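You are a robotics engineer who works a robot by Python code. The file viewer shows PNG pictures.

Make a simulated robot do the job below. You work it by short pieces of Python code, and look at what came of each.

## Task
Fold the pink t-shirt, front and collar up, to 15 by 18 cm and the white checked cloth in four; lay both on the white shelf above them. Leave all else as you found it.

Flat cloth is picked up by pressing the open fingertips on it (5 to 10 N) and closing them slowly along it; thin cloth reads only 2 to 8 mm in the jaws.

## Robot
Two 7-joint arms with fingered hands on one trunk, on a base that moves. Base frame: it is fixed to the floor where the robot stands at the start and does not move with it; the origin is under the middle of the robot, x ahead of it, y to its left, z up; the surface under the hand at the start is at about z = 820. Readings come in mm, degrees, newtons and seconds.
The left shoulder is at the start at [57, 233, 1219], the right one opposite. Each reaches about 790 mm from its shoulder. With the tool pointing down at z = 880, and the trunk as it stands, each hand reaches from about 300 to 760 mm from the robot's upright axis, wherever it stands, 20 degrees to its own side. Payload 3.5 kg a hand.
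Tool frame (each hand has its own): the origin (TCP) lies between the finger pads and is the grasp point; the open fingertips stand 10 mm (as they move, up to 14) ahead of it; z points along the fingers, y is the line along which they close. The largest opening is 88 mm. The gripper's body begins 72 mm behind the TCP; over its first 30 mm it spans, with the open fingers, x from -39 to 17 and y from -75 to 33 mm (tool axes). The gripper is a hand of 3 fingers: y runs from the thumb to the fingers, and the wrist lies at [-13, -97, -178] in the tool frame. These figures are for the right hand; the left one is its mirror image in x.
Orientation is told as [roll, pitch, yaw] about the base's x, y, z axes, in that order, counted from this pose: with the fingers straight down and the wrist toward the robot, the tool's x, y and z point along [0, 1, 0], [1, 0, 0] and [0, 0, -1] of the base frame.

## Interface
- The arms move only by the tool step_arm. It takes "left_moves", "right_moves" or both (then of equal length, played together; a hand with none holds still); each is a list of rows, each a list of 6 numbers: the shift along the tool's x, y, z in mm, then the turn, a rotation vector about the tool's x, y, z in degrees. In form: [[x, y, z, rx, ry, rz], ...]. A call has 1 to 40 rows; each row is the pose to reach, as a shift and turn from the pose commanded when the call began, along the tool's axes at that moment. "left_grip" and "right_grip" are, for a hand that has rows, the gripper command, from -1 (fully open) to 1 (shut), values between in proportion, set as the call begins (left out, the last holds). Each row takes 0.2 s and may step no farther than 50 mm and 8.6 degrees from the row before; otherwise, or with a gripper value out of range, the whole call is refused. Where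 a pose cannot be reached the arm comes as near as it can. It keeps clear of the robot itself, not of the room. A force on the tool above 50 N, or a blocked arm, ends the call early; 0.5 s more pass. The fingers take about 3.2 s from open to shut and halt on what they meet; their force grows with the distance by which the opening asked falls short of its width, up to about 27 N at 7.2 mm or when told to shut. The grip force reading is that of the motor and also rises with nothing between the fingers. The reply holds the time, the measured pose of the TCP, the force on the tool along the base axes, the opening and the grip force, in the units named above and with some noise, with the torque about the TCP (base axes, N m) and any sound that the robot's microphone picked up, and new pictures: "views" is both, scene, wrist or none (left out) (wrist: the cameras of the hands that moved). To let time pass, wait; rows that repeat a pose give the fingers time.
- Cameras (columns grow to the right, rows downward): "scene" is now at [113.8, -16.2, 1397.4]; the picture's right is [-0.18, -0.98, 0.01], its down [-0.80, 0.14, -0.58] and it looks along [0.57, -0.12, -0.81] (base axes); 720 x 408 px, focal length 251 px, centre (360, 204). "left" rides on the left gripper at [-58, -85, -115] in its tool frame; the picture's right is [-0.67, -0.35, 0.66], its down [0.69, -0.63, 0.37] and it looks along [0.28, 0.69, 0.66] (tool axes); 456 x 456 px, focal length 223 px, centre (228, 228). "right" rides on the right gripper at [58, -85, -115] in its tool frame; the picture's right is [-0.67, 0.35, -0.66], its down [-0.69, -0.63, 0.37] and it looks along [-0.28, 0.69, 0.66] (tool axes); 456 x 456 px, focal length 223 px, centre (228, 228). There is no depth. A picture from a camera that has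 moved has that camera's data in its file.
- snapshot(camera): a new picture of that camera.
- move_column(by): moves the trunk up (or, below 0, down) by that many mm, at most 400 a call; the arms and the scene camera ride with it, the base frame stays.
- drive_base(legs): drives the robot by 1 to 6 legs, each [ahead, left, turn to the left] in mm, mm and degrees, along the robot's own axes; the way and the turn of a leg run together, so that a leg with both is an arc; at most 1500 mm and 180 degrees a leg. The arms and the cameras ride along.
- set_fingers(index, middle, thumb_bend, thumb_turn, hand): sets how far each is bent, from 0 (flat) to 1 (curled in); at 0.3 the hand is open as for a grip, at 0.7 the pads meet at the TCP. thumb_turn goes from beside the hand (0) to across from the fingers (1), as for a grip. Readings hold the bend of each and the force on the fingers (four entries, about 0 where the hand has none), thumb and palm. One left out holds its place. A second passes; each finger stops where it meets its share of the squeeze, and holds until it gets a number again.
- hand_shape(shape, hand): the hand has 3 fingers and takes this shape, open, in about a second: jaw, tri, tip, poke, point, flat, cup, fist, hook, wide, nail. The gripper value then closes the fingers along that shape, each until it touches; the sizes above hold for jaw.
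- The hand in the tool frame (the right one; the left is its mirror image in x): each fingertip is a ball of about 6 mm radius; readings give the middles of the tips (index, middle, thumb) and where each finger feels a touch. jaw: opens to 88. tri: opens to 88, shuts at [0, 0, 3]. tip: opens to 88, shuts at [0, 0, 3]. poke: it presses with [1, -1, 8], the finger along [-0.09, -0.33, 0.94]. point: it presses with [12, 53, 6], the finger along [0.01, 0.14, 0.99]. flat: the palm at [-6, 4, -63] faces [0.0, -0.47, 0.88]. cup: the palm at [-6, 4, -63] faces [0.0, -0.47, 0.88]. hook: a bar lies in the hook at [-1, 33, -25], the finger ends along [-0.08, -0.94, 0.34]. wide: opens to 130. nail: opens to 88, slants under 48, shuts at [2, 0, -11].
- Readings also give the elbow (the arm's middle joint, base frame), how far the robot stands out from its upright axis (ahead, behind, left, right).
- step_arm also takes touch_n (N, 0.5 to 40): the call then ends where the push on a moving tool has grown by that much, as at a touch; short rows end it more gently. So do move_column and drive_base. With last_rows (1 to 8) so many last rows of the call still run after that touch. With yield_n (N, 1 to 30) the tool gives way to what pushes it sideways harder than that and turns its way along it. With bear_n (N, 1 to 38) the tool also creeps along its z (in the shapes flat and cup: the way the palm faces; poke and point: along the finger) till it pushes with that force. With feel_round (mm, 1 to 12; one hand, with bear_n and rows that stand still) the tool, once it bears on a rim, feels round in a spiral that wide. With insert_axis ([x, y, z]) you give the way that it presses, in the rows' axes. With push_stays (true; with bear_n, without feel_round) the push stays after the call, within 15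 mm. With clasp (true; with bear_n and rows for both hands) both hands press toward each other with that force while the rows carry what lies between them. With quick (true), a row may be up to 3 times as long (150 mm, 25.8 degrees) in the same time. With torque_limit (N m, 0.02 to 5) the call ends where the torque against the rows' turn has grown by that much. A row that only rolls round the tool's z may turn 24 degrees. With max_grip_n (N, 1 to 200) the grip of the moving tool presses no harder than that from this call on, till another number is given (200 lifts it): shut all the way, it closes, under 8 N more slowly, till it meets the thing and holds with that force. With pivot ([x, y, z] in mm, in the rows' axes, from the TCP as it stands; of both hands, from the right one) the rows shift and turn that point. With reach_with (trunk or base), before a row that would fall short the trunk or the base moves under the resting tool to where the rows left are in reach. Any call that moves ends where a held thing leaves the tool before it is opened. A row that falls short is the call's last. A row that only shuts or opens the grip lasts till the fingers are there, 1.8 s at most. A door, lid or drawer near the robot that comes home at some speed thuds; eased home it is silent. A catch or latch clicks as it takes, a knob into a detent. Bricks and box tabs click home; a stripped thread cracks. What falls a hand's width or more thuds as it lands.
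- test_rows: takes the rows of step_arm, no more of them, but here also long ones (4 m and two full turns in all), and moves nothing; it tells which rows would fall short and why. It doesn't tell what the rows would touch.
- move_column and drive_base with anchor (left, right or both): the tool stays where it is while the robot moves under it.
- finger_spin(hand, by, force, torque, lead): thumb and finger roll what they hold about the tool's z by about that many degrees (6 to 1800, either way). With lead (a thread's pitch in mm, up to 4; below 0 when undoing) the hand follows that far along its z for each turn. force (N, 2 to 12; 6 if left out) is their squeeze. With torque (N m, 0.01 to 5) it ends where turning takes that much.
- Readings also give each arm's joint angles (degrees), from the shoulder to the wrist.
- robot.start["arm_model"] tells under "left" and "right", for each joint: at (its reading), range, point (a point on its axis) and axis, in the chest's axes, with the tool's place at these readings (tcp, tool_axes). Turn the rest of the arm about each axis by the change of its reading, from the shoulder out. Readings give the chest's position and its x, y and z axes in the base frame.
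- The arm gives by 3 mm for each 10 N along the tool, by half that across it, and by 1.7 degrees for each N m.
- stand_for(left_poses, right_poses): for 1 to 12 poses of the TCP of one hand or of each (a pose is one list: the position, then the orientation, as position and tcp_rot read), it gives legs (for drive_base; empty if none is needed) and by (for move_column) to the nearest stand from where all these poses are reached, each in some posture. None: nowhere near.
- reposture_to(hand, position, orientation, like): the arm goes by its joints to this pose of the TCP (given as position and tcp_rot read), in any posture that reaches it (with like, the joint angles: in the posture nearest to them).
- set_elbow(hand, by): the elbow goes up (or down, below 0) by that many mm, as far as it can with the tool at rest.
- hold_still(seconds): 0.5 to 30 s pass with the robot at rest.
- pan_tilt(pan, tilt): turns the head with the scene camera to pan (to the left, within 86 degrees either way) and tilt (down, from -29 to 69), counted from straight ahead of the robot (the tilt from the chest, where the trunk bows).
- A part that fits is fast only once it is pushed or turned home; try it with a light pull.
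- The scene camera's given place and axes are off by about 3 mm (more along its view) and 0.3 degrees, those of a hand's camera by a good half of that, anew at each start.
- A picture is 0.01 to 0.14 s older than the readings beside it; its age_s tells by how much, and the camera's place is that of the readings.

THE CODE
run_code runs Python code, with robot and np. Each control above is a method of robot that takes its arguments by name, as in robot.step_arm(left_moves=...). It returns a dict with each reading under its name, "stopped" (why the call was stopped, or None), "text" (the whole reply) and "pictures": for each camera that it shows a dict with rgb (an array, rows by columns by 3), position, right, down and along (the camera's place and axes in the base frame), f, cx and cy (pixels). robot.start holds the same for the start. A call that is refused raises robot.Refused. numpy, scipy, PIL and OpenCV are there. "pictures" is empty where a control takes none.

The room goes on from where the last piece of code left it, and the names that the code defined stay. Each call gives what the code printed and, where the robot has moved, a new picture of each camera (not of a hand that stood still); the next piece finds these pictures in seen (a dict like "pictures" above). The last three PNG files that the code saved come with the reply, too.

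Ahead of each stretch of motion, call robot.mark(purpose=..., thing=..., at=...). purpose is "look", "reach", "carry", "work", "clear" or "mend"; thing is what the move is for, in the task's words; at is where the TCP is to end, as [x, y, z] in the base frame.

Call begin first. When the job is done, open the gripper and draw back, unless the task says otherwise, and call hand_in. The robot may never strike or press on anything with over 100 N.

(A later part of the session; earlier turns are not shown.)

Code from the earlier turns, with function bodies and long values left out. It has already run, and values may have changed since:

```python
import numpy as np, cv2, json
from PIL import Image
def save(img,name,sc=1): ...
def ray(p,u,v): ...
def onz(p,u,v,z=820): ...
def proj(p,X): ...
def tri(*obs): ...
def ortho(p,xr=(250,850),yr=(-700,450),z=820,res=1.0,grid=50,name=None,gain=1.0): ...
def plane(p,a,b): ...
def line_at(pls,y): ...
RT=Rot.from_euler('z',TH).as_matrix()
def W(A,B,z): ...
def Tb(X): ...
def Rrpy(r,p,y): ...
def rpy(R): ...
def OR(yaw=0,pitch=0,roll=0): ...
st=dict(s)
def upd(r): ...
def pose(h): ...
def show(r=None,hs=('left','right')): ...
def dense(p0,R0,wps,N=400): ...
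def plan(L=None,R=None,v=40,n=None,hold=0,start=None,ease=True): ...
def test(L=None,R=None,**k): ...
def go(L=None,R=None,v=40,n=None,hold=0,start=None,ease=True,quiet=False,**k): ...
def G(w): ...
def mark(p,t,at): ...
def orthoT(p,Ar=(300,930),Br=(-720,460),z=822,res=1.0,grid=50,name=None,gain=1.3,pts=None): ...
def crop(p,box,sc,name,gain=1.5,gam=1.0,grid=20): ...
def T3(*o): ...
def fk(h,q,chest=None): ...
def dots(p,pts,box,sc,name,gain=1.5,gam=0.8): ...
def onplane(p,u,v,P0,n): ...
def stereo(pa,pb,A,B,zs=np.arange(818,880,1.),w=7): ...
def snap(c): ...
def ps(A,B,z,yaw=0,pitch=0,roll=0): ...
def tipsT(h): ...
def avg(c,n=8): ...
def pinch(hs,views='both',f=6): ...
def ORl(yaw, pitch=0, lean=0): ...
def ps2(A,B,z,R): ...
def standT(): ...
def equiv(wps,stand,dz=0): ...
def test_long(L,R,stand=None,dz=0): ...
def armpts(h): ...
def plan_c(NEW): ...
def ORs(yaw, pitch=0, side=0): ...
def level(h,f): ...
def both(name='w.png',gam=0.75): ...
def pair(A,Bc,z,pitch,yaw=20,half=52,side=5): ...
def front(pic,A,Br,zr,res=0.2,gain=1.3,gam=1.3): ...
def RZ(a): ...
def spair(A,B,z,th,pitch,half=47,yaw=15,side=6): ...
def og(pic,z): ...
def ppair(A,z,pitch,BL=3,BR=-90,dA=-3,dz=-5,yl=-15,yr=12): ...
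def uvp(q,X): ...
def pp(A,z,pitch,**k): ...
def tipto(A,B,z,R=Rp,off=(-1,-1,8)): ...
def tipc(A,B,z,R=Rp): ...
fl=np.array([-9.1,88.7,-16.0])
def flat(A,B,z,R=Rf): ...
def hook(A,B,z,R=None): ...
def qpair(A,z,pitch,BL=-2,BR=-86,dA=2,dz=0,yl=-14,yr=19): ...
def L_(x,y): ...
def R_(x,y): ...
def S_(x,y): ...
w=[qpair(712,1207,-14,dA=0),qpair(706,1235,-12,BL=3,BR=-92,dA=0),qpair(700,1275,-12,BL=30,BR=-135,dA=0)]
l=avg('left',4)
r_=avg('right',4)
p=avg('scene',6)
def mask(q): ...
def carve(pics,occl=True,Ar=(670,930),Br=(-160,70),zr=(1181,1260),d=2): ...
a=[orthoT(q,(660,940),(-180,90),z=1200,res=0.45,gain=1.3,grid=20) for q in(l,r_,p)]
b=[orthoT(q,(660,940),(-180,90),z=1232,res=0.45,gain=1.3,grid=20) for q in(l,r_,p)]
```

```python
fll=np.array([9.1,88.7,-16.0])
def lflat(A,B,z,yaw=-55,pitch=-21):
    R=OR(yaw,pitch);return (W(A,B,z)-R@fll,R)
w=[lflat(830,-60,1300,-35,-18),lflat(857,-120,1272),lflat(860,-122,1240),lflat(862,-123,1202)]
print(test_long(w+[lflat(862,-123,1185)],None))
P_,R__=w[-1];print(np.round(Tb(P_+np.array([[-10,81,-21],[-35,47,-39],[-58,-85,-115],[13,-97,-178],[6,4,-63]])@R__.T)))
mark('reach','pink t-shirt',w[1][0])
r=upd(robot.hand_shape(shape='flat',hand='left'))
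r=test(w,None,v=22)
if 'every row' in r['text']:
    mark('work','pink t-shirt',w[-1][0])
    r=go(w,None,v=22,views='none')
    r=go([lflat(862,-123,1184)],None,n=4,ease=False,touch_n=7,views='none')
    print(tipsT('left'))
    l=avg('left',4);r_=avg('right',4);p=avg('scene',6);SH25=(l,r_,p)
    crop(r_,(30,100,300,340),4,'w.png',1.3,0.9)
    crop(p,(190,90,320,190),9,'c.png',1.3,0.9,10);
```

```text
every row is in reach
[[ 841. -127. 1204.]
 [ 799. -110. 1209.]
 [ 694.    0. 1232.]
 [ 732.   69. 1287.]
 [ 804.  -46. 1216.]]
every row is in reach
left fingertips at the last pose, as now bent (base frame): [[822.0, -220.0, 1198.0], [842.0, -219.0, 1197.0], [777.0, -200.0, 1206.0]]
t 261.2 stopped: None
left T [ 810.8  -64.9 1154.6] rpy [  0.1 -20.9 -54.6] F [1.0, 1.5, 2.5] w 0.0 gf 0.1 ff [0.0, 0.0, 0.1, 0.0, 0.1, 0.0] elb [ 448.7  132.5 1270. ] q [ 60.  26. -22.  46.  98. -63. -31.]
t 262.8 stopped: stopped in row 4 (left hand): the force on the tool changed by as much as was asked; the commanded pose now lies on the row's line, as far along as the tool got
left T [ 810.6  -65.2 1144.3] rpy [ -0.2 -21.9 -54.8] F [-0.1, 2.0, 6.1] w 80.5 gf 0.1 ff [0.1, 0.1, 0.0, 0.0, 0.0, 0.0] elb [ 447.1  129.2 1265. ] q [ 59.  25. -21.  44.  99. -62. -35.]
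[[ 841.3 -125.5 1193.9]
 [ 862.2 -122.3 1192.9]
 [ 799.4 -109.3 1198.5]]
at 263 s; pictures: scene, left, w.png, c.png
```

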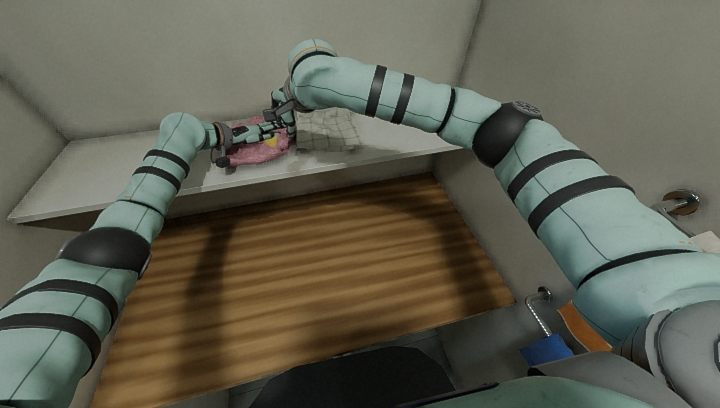

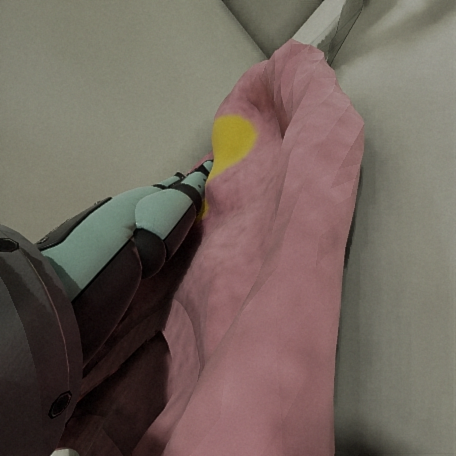

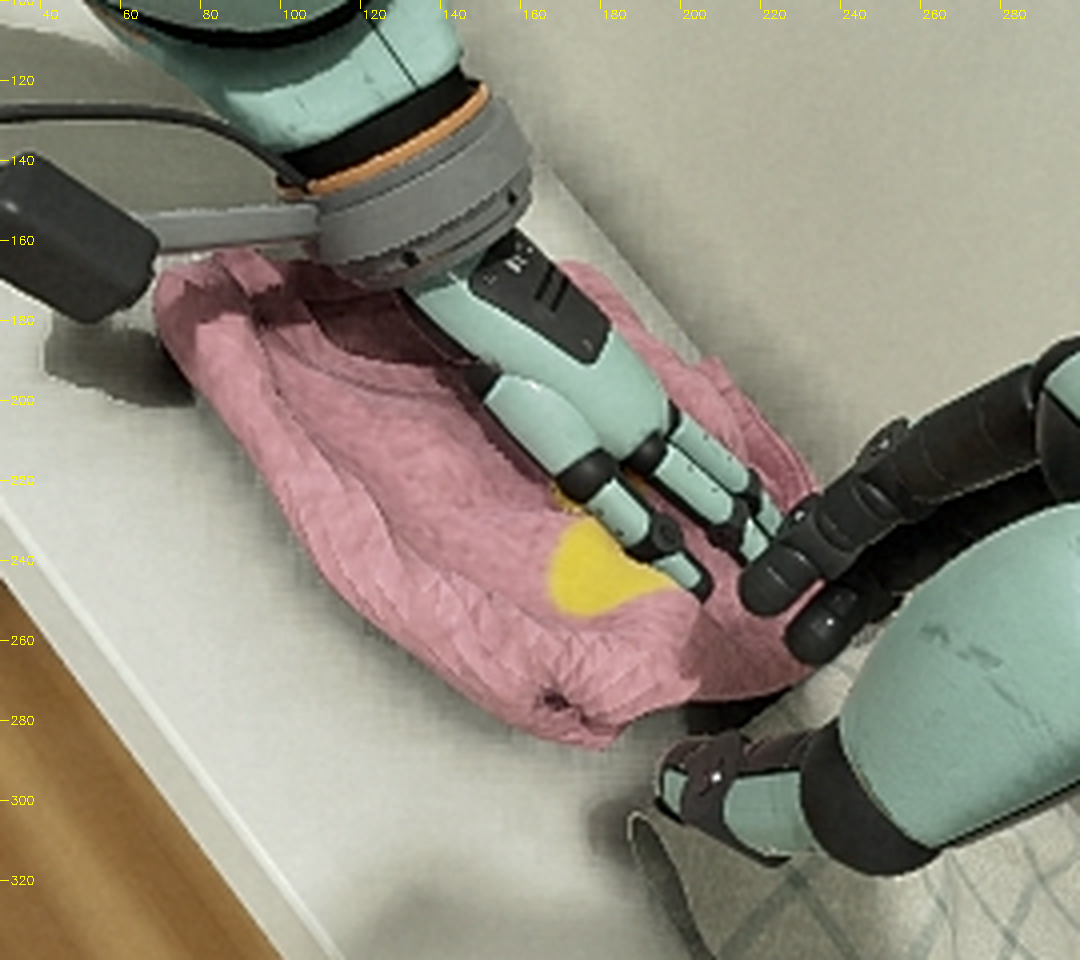

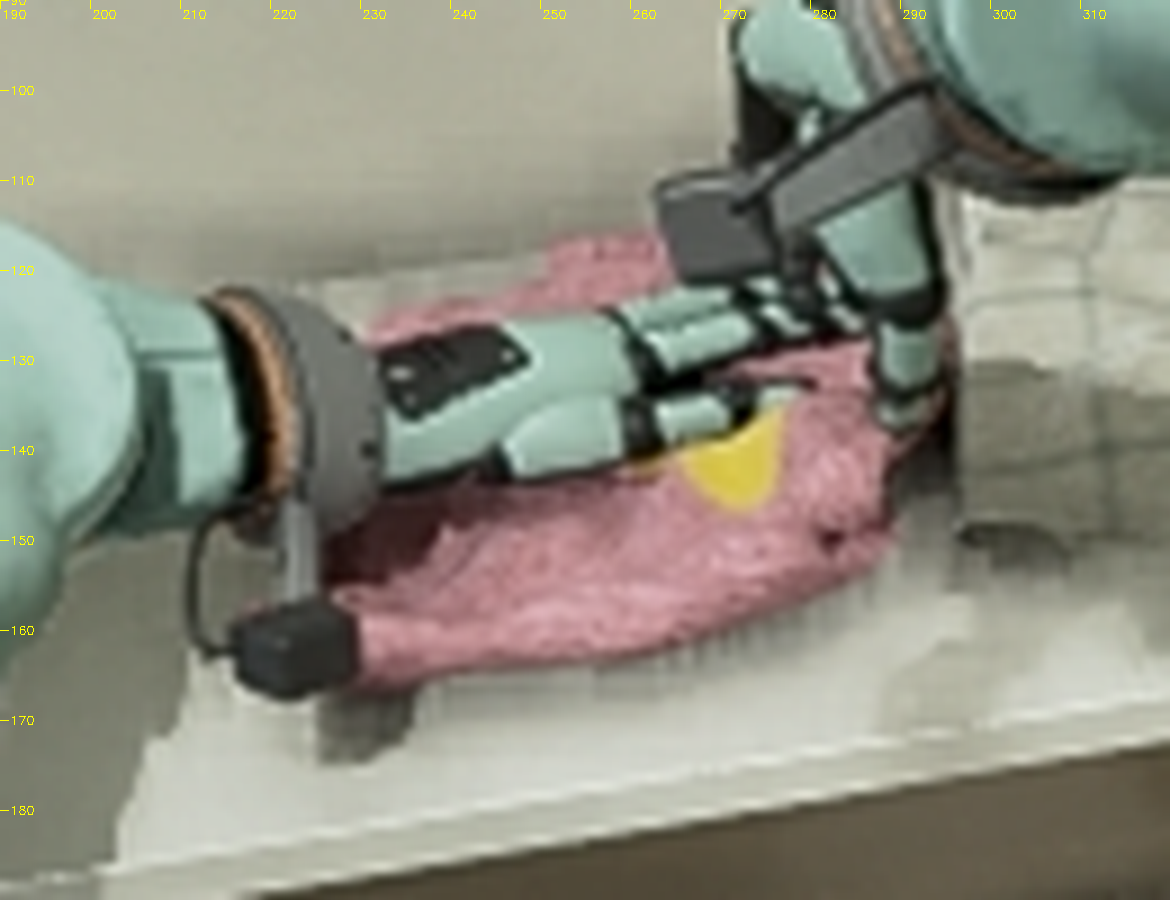

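```python
mark('clear','pink t-shirt',lflat(880,15,1305,-25,-12)[0])
w=[lflat(861,-121,1225),lflat(860,-110,1268,-52,-19),lflat(880,15,1305,-25,-12)]
r=test(w,None,v=22)
if 'every row' in r['text']:
    r=go(w,None,v=22,views='none')
    l=avg('left',6);r_=avg('right',6);p=avg('scene',6);SH26=(l,r_,p)
    Image.fromarray(np.hstack([crop(l,(196,100,456,426),3,None,1.3,0.9),crop(r_,(0,70,300,396),3,None,1.3,0.9)])).save('w.png')
    crop(p,(190,90,320,190),9,'c.png',1.3,0.9,10);
    a=[orthoT(q,(660,940),(-180,90),z=1205,res=0.45,gain=1.3,grid=20) for q in(l,r_,p)]
    Image.fromarray(np.hstack(a)).save('o.png')
```

```text
every row is in reach
left fingertips at the last pose, as now bent (base frame): [[860.0, -100.0, 1307.0], [877.0, -89.0, 1305.0], [816.0, -102.0, 1318.0]]
t 265.5 stopped: None
left T [ 801.6   40.8 1271.2] rpy [  0.6 -11.3 -25.3] F [0.4, -0.3, -0.2] w 80.5 gf 0.0 ff [0.0, 0.1, 0.0, 0.0, 0.0, 0.0] elb [ 439.4  212.9 1326. ] q [ 64.  45. -30.  70.  82. -77.  26.]
at 266 s; pictures: scene, left, w.png, c.png, o.png
```

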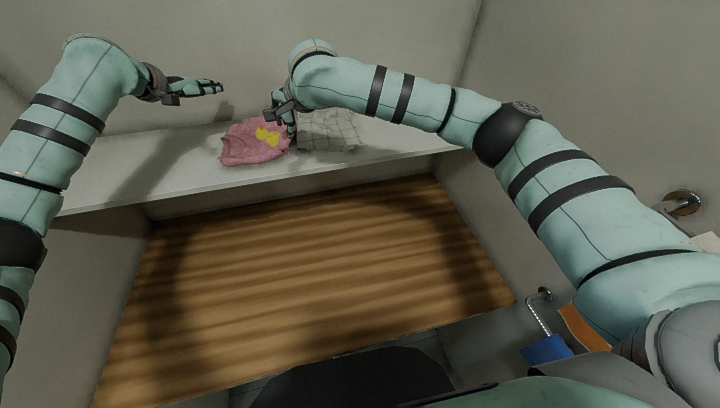

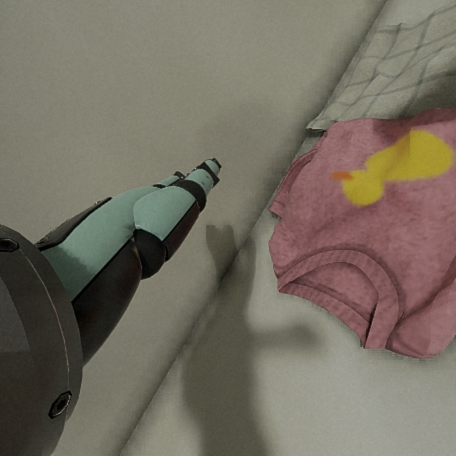

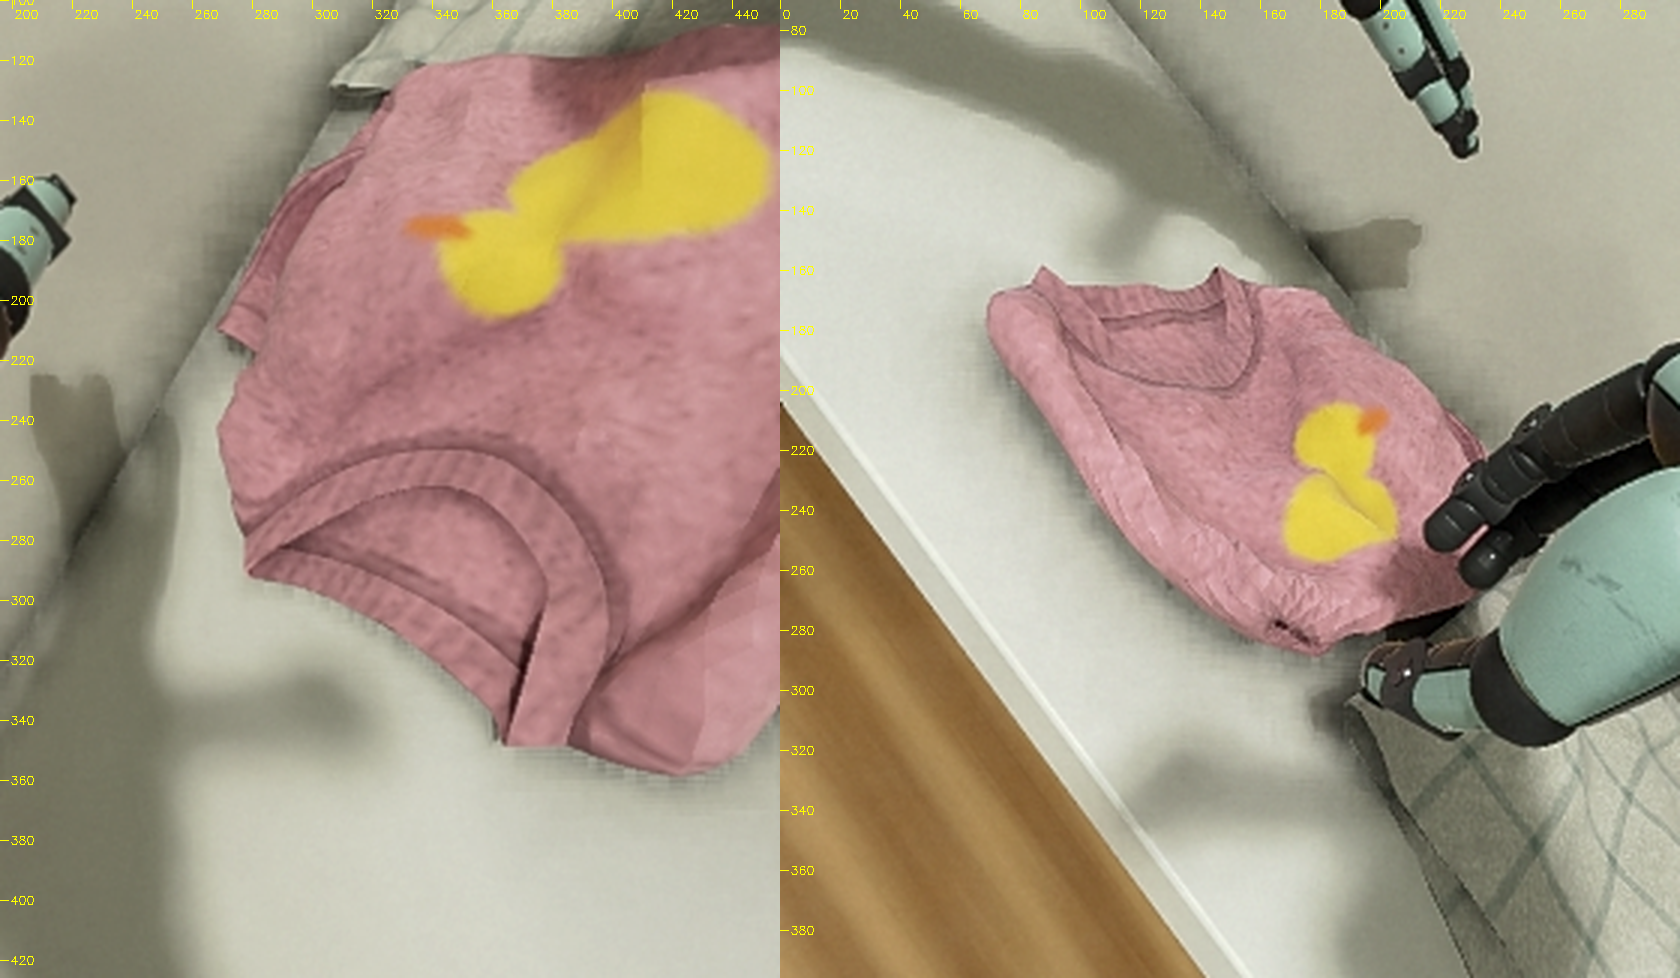

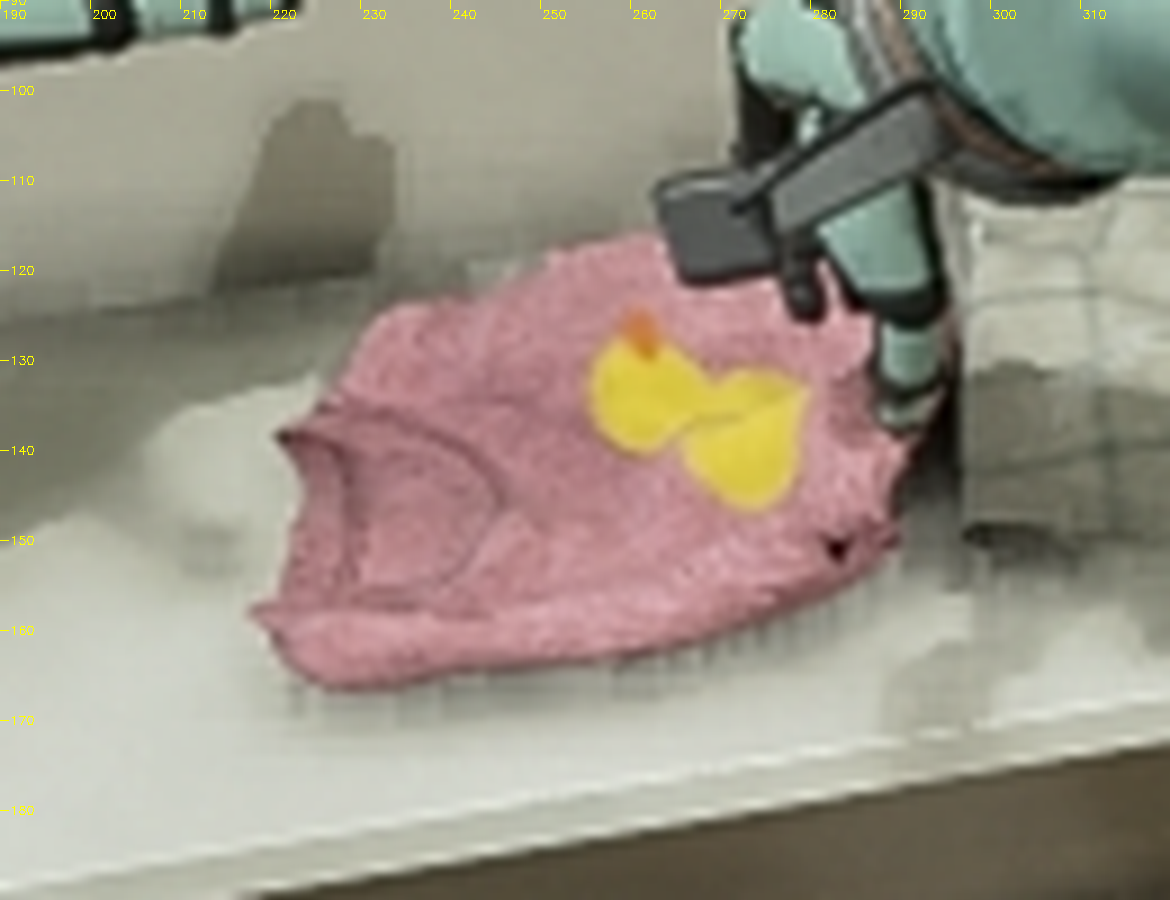

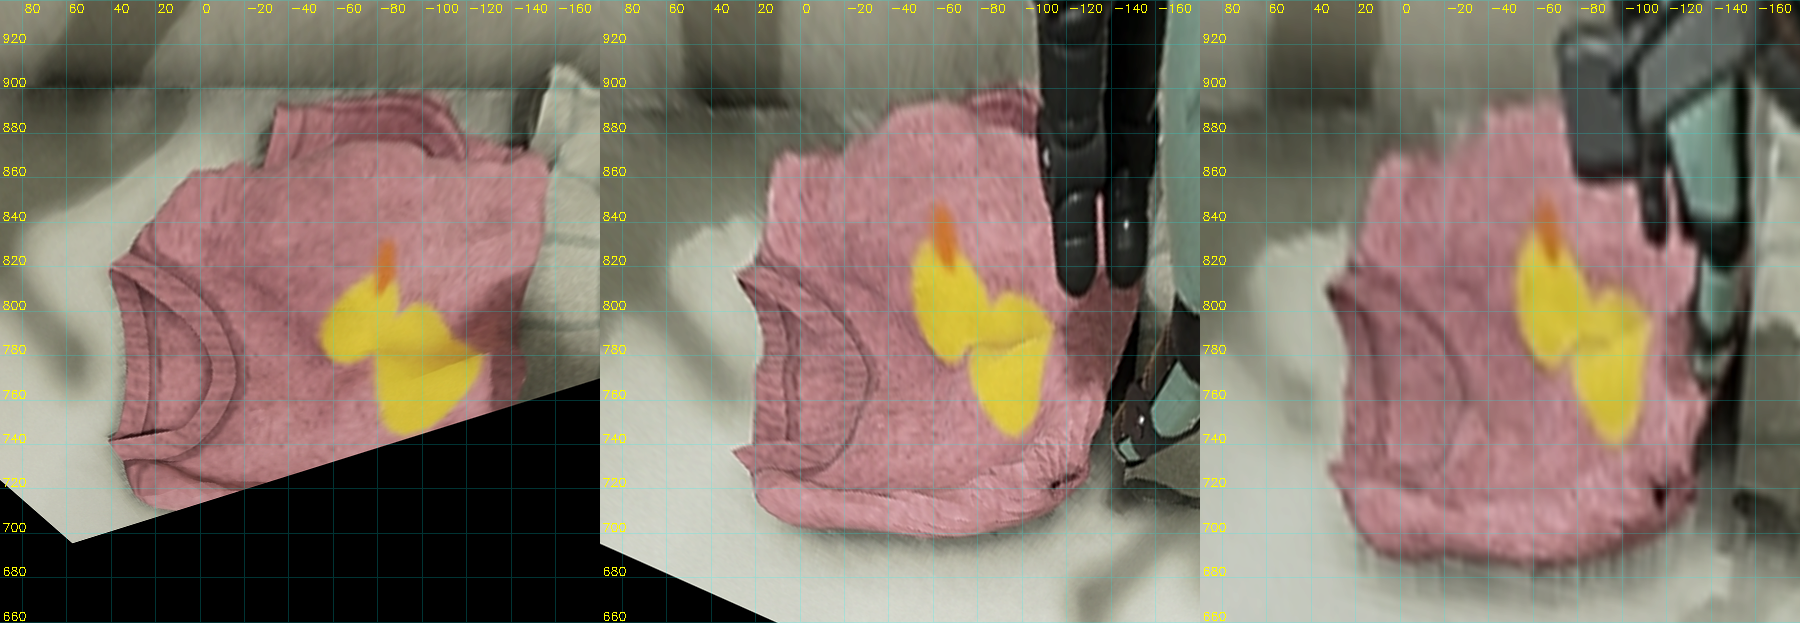

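```python
def L_(x,y): return (l,196+x/3,100+y/3)
def R_(x,y): return (r_,(x-780)/3,70+y/3)
for nm,o in dict(beakTip=(L_(405,224),R_(1388,412),S_(636,312)),hemCorner=(L_(219,326),S_(548,252)),tipFar=(L_(248,574),R_(1217,267),S_(276,436)),tipNear=(L_(505,746),R_(1043,267),S_(248,608)),
   duckR=(L_(645,92),R_(1397,538),S_(807,392)),shoulder=(L_(218,435),R_(1315,292),S_(390,308)),tail=(L_(768,165),R_(1300,552),S_(745,510))).items(): print(nm,*T3(*o))
for z in(1190,1200,1210,1220):
    print(z,'hem',[np.round(Tb(onz(*L_(x,y),z)))[:2].tolist() for x,y in[(219,326),(262,240),(300,180),(360,148),(385,105)]],'top',[np.round(Tb(onz(*L_(x,y),z)))[:2].tolist() for x,y in[(255,355),(285,265),(335,190),(390,95),(430,66),(530,55)]])
    print(z,'R hem',[np.round(Tb(onz(*R_(x,y),z)))[:2].tolist() for x,y in[(1447,408),(1480,440)]],'R top',[np.round(Tb(onz(*R_(x,y),z)))[:2].tolist() for x,y in[(1400,358),(1445,412),(1468,455),(1480,598),(1390,620)]])
crop(l,(250,100,370,250),7,'l.png',1.4,0.9,10)
crop(SH25[1],(170,160,250,250),10,'r.png',1.4,0.9,10);
```

```text
beakTip [ 814.6  -70.7 1225. ] [0.7, 0.9, 0.2]
hemCorner [ 897.3  -37.3 1201.4] [0.0, 0.0]
tipFar [ 832.7   41.3 1190.8] [1.4, 1.5, 0.2]
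tipNear [ 747.    40.8 1193.3] [1.6, 0.5, 1.4]
duckR [ 773.3 -114.7 1218.6] [1.1, 1.7, 0.7]
shoulder [ 856.6    5.1 1210.8] [2.0, 0.5, 2.2]
tail [ 745.   -96.5 1205.8] [2.2, 2.5, 4.5]
1190 hem [[912.0, -42.0], [917.0, -87.0], [915.0, -120.0], [890.0, -134.0], [889.0, -156.0]] top [[882.0, -33.0], [894.0, -75.0], [890.0, -113.0], [890.0, -162.0], [877.0, -174.0], [834.0, -167.0]]
1190 R hem [[926.0, -69.0], [932.0, -95.0]] R top [[920.0, -29.0], [921.0, -71.0], [909.0, -99.0], [832.0, -158.0], [777.0, -137.0]]
1200 hem [[899.0, -38.0], [903.0, -81.0], [901.0, -111.0], [878.0, -125.0], [878.0, -146.0]] top [[871.0, -29.0], [882.0, -69.0], [878.0, -105.0], [878.0, -151.0], [866.0, -162.0], [826.0, -156.0]]
1200 R hem [[907.0, -72.0], [913.0, -97.0]] R top [[902.0, -35.0], [902.0, -74.0], [891.0, -100.0], [818.0, -156.0], [766.0, -137.0]]
1210 hem [[886.0, -34.0], [890.0, -74.0], [888.0, -103.0], [866.0, -115.0], [866.0, -135.0]] top [[859.0, -25.0], [870.0, -63.0], [866.0, -96.0], [866.0, -140.0], [855.0, -150.0], [817.0, -145.0]]
1210 R hem [[888.0, -75.0], [894.0, -99.0]] R top [[883.0, -40.0], [883.0, -77.0], [873.0, -102.0], [804.0, -154.0], [755.0, -136.0]]
1220 hem [[873.0, -29.0], [876.0, -67.0], [875.0, -94.0], [854.0, -106.0], [854.0, -124.0]] top [[848.0, -22.0], [858.0, -57.0], [854.0, -88.0], [854.0, -129.0], [844.0, -139.0], [808.0, -133.0]]
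1220 R hem [[869.0, -78.0], [874.0, -100.0]] R top [[864.0, -45.0], [865.0, -80.0], [855.0, -103.0], [791.0, -152.0], [745.0, -135.0]]
at 266 s; pictures: l.png, r.png
```

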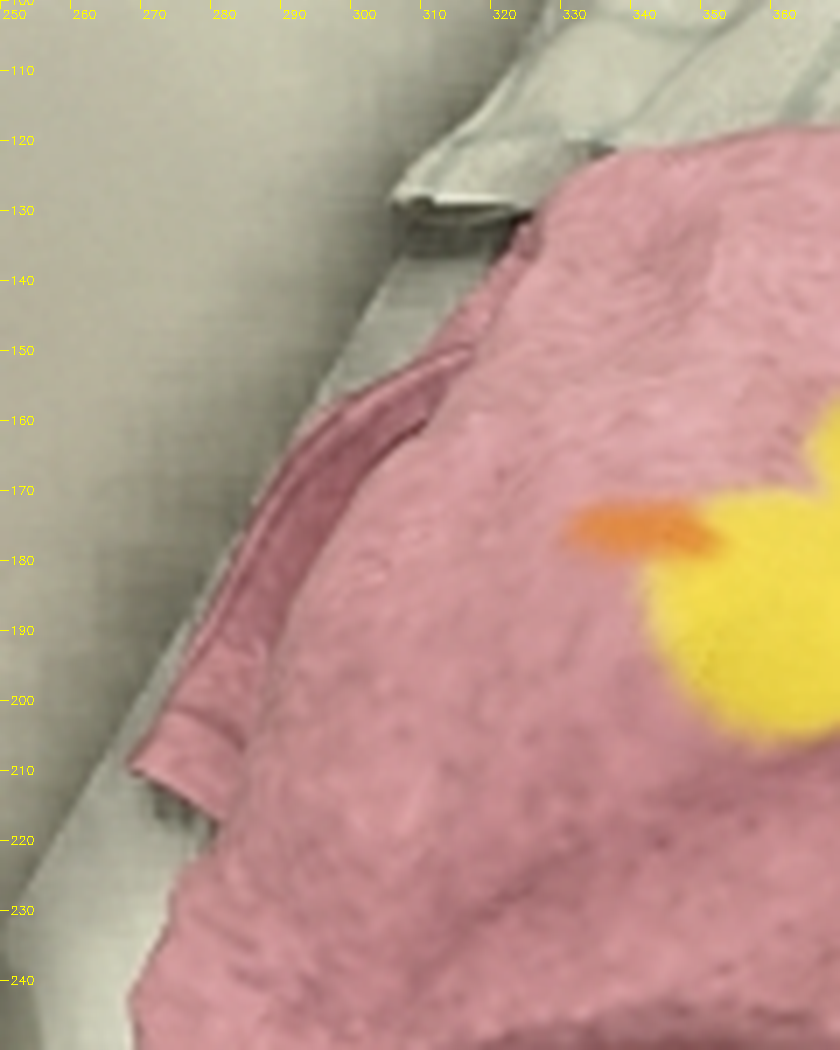

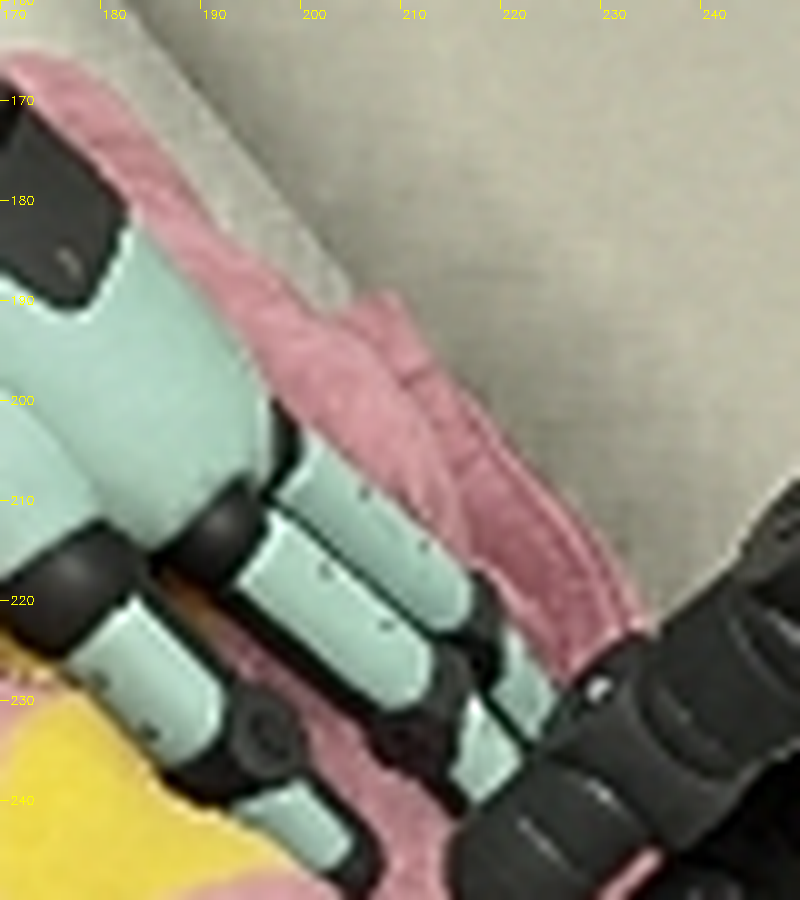

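```python
hk=np.array([9.0,31.5,-8.0]);Rh=ORs(-20,-12,11)
P_,R__=hook(835,-47,1187);print(np.round(Tb(P_+np.array([[-7.1,29.8,-13.5],[-41,42,-35],[-58,-85,-115],[13,-97,-178],[9,62,-25],[6,4,-63]])@R__.T)))
print(test_long([hook(883,-55,1240),hook(883,-55,1187),hook(835,-47,1187)],None))
Lw=[hook(850,10,1295,ORs(-24,-12,4)),hook(872,-25,1280),hook(882,-52,1258),hook(883,-55,1235)]
Rw=[flat(760,-100,1280,OR(30,-15)),flat(738,-70,1245,OR(48,-19)),flat(732,-42,1220),flat(732,-38,1194)]
r=test(Lw,Rw,v=26)
if 'every row' in r['text']:
    mark('mend','pink t-shirt',Lw[-1][0])
    r=upd(robot.hand_shape(shape='hook',hand='left'));r=upd(robot.hand_shape(shape='flat',hand='right'))
    r=go(Lw,Rw,v=26,views='none')
    print(st['left_fingertips'])
    for h in('left','right'): print(h,tipsT(h))
    l=avg('left',4);r_=avg('right',4);p=avg('scene',6);SH27=(l,r_,p)
    crop(l,(130,60,456,426),2.6,'w.png',1.3,0.9)
    crop(p,(180,80,350,210),7,'c.png',1.2,0.9,10);
```

```text
[[ 827.  -60. 1195.]
 [ 822.  -89. 1224.]
 [ 684.  -48. 1269.]
 [ 685.   37. 1313.]
 [ 860.  -51. 1211.]
 [ 798.  -28. 1232.]]
every row is in reach
every row is in reach
left fingertips at the last pose, as now bent (base frame): [[903.0, -189.0, 1263.0], [920.0, -177.0, 1258.0], [860.0, -191.0, 1277.0]]
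right fingertips at the last pose, as now bent (base frame): [[673.0, -157.0, 1153.0], [683.0, -166.0, 1153.0], [652.0, -188.0, 1140.0]]
t 269.7 stopped: None
left T [ 853.   -56.9 1220.1] rpy [-10.7 -15.5 -17.7] F [0.1, 0.4, 2.5] w 40.0 gf 0.1 ff [0.0, 0.0, 0.1, 0.1, 0.1, 0.0] elb [ 463.6  126.1 1314. ] q [ 68.  28. -32.  49.  72. -59.  24.]
right T [ 679.2  -97.1 1150. ] rpy [  0.1 -19.1  55.1] F [0.1, 0.7, -1.2] w 0.0 gf 0.1 ff [0.0, 0.0, 0.0, 0.0, 0.0, 0.0] elb [ 420.8 -452.6 1295. ] q [ 69.  24. -64.  76.  79. -40.  13.]
[[-6.8, 28.3, -14.3], [9.5, 30.8, -9.3], [-41.6, 41.2, -34.8]]
left [[ 873.9  -67.8 1242.4]
 [ 882.8  -54.8 1235.4]
 [ 869.7  -98.4 1271.5]]
right [[ 711.1  -33.6 1196.6]
 [ 731.8  -38.3 1194.4]
 [ 669.8  -51.5 1202.1]]
at 270 s; pictures: scene, right, left, w.png, c.png
```

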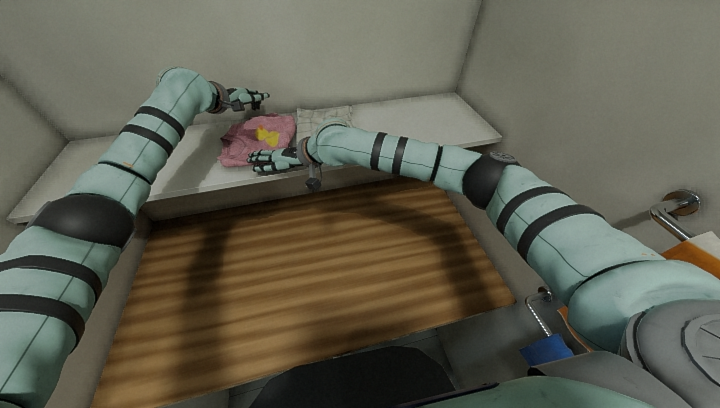

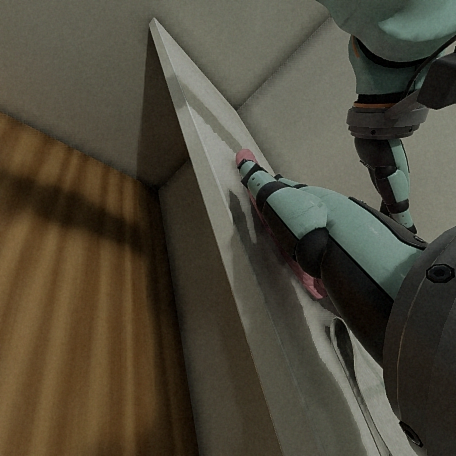

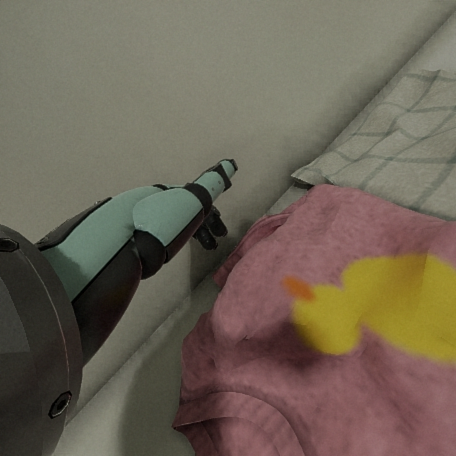

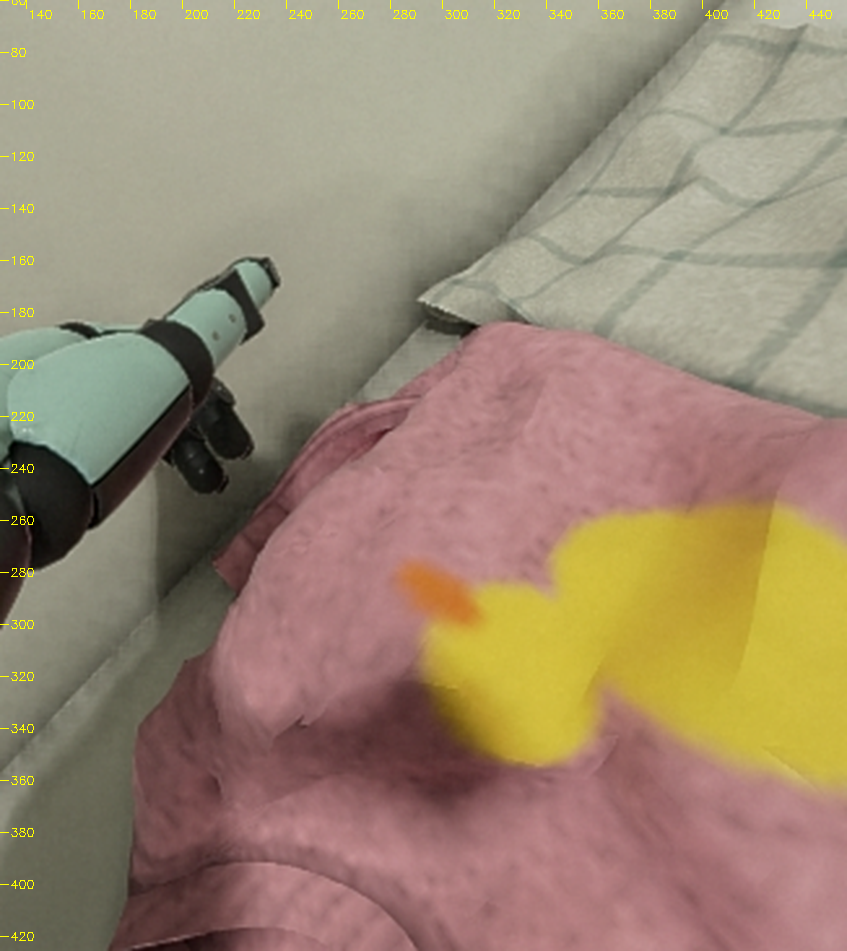

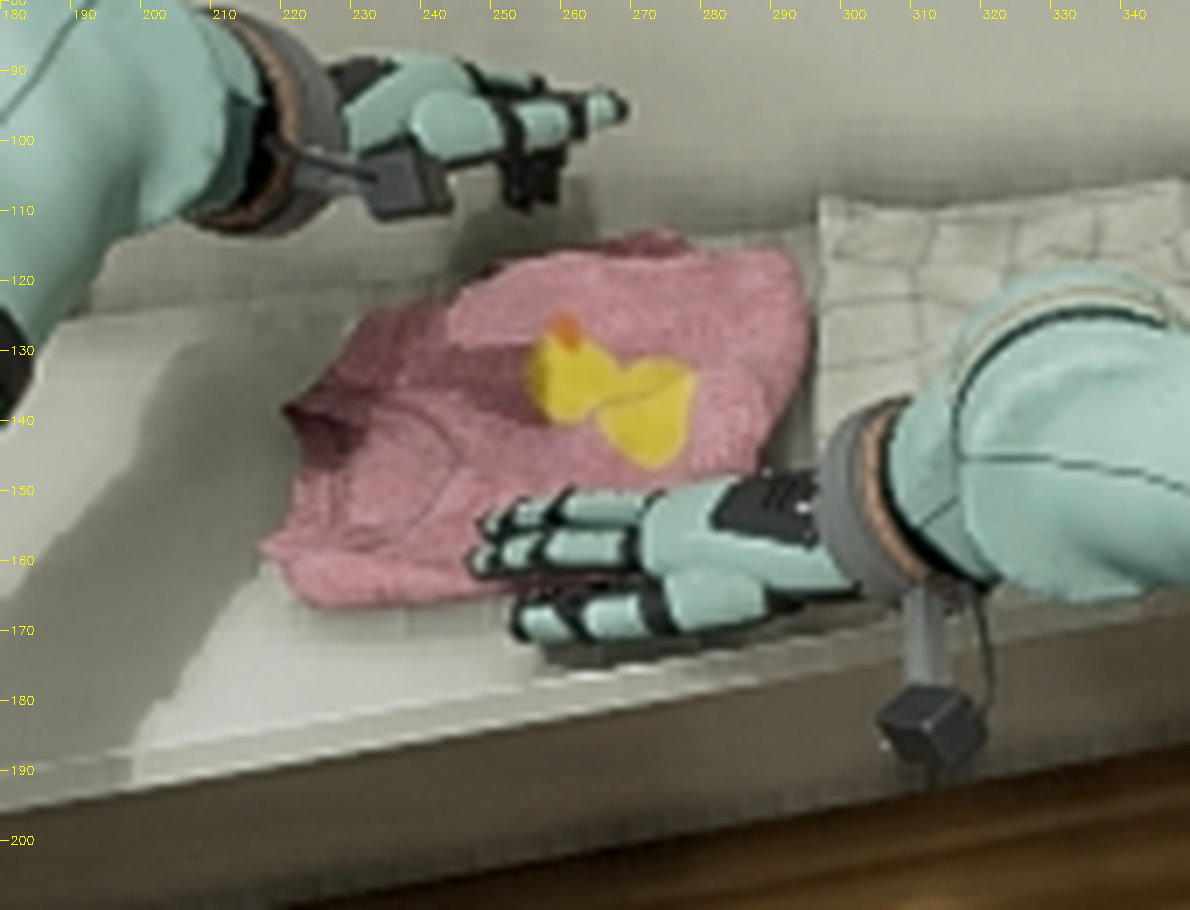

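```python
print(hk)
print(tipsT('left'), tipsT('right'))
```

```text
[ 9.  31.5 -8. ]
[[ 873.9  -67.8 1242.4]
 [ 882.8  -54.8 1235.4]
 [ 869.7  -98.4 1271.5]] [[ 711.1  -33.6 1196.6]
 [ 731.8  -38.3 1194.4]
 [ 669.8  -51.5 1202.1]]
at 270 s; pictures: none, as the robot has not moved
```

```python
hk=np.array(st['left_fingertips'][1]);print(hk, fl, st['right_fingertips'])
show()
s=avg('scene',8)
crop(s,(190,70,340,200),7,'s.png',gain=1.3)
l,r_=both()
print(hook(883,-55,1235)[0], pose('left')[0])
```

```text
[ 9.5 30.8 -9.3] [ -9.1  88.7 -16. ] [[10.2, 81.7, -21.0], [-9.5, 88.5, -16.4], [33.8, 47.3, -38.7]]
left T [ 853.   -56.9 1220.1] rpy [-10.7 -15.5 -17.7] F [0.1, 0.4, 2.5] w 40.0 gf 0.1 ff [0.0, 0.0, 0.1, 0.1, 0.1, 0.0] elb [ 463.6  126.1 1314. ] q [ 68.  28. -32.  49.  72. -59.  24.]
right T [ 679.2  -97.1 1150. ] rpy [  0.1 -19.1  55.1] F [0.1, 0.7, -1.2] w 0.0 gf 0.1 ff [0.0, 0.0, 0.0, 0.0, 0.0, 0.0] elb [ 420.8 -452.6 1295. ] q [ 69.  24. -64.  76.  79. -40.  13.]
[ 841.  -154.9 1219.6] [ 840.8 -154.6 1220.1]
at 273 s; pictures: s.png, w.png
```

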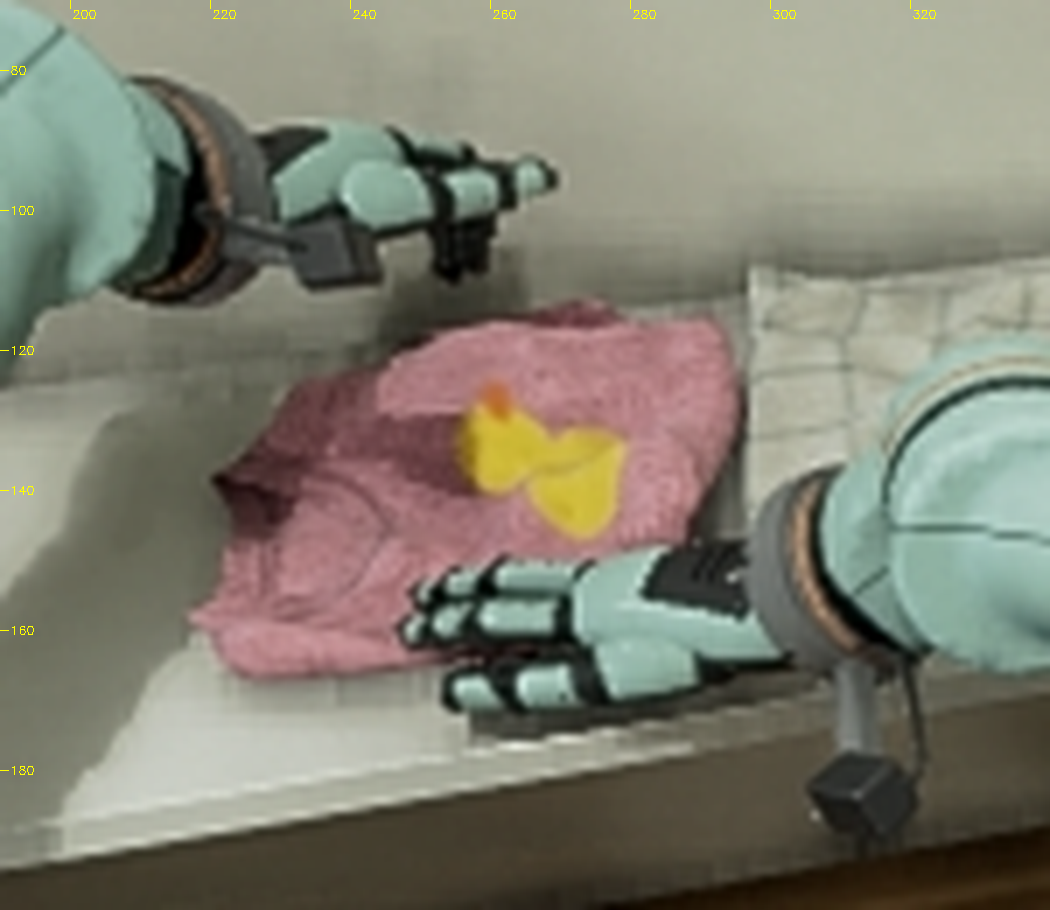

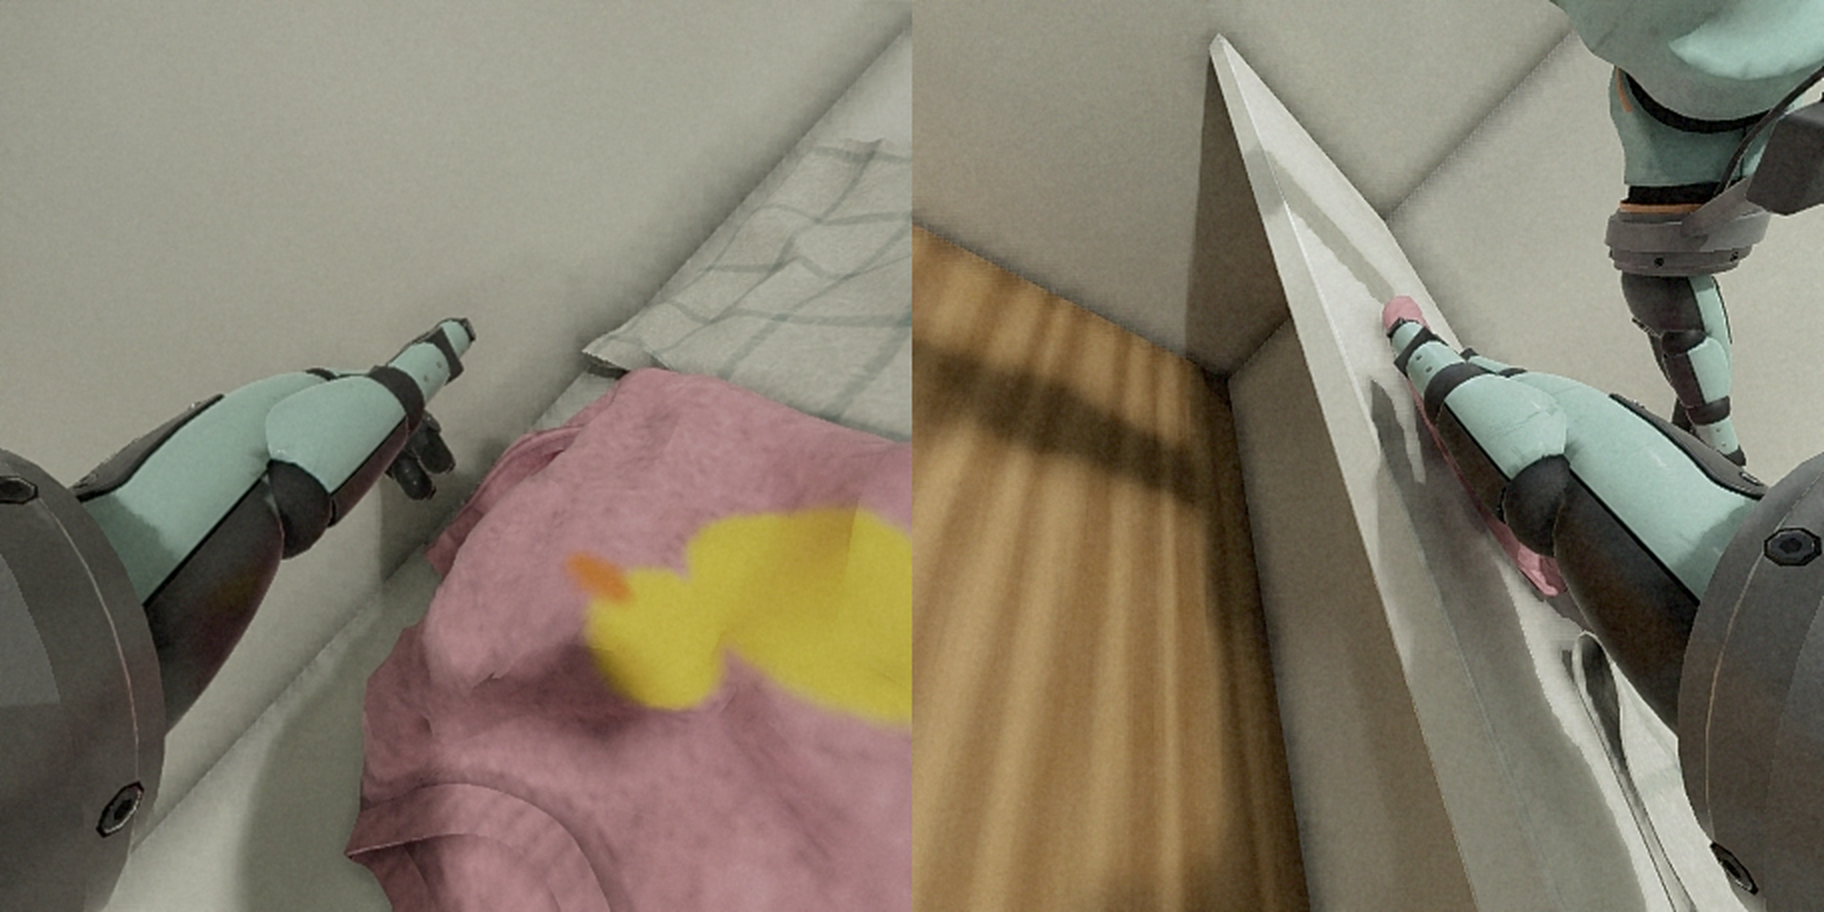

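```python
mark('work','pink t-shirt',hook(835,-47,1186)[0])
r=go([hook(883,-55,1187)],[flat(732,-38,1191)],v=14)
print(tipsT('left'))
if not r['stopped']:
    r=go([hook(835,-47,1186)],None,v=7,bear_n=3)
    print(tipsT('left'))
s=avg('scene',6)
crop(s,(190,70,340,200),7,'s.png',gain=1.3)
l,r_=both()
```

```text
t 275.3 stopped: None
left T [ 853.   -57.  1172.9] rpy [-10.7 -15.5 -17.3] F [0.1, 0.2, 3.1] w 40.0 gf 0.1 ff [0.0, 0.0, 0.1, 0.0, 0.0, 0.0] elb [ 459.1  121.6 1293. ] q [ 65.  26. -32.  46.  69. -52.  21.]
right T [ 680.1  -97.5 1147.1] rpy [  0.1 -19.1  55.1] F [-0.9, 0.5, -1.6] w 0.0 gf 0.0 ff [0.1, 0.1, 0.0, 0.0, 0.1, 0.0] elb [ 420.6 -450.6 1293.9] q [ 69.  24. -64.  75.  79. -40.  13.]
[[ 873.9  -67.8 1195.2]
 [ 882.8  -54.7 1188.2]
 [ 870.   -98.4 1224.3]]
t 277.3 stopped: None
left T [ 805.7  -49.5 1172. ] rpy [-10.6 -15.9 -17.3] F [1.1, 0.4, 9.7] w 39.8 gf 0.1 ff [0.0, 0.0, 0.0, 0.0, 0.0, 0.0] elb [ 434.3  170.  1260. ] q [ 55.  33. -32.  69.  64. -59.  36.]
[[ 826.5  -60.2 1194.5]
 [ 834.9  -48.5 1187.4]
 [ 822.4  -90.8 1223.5]]
at 277 s; pictures: scene, right, left, s.png, w.png
```

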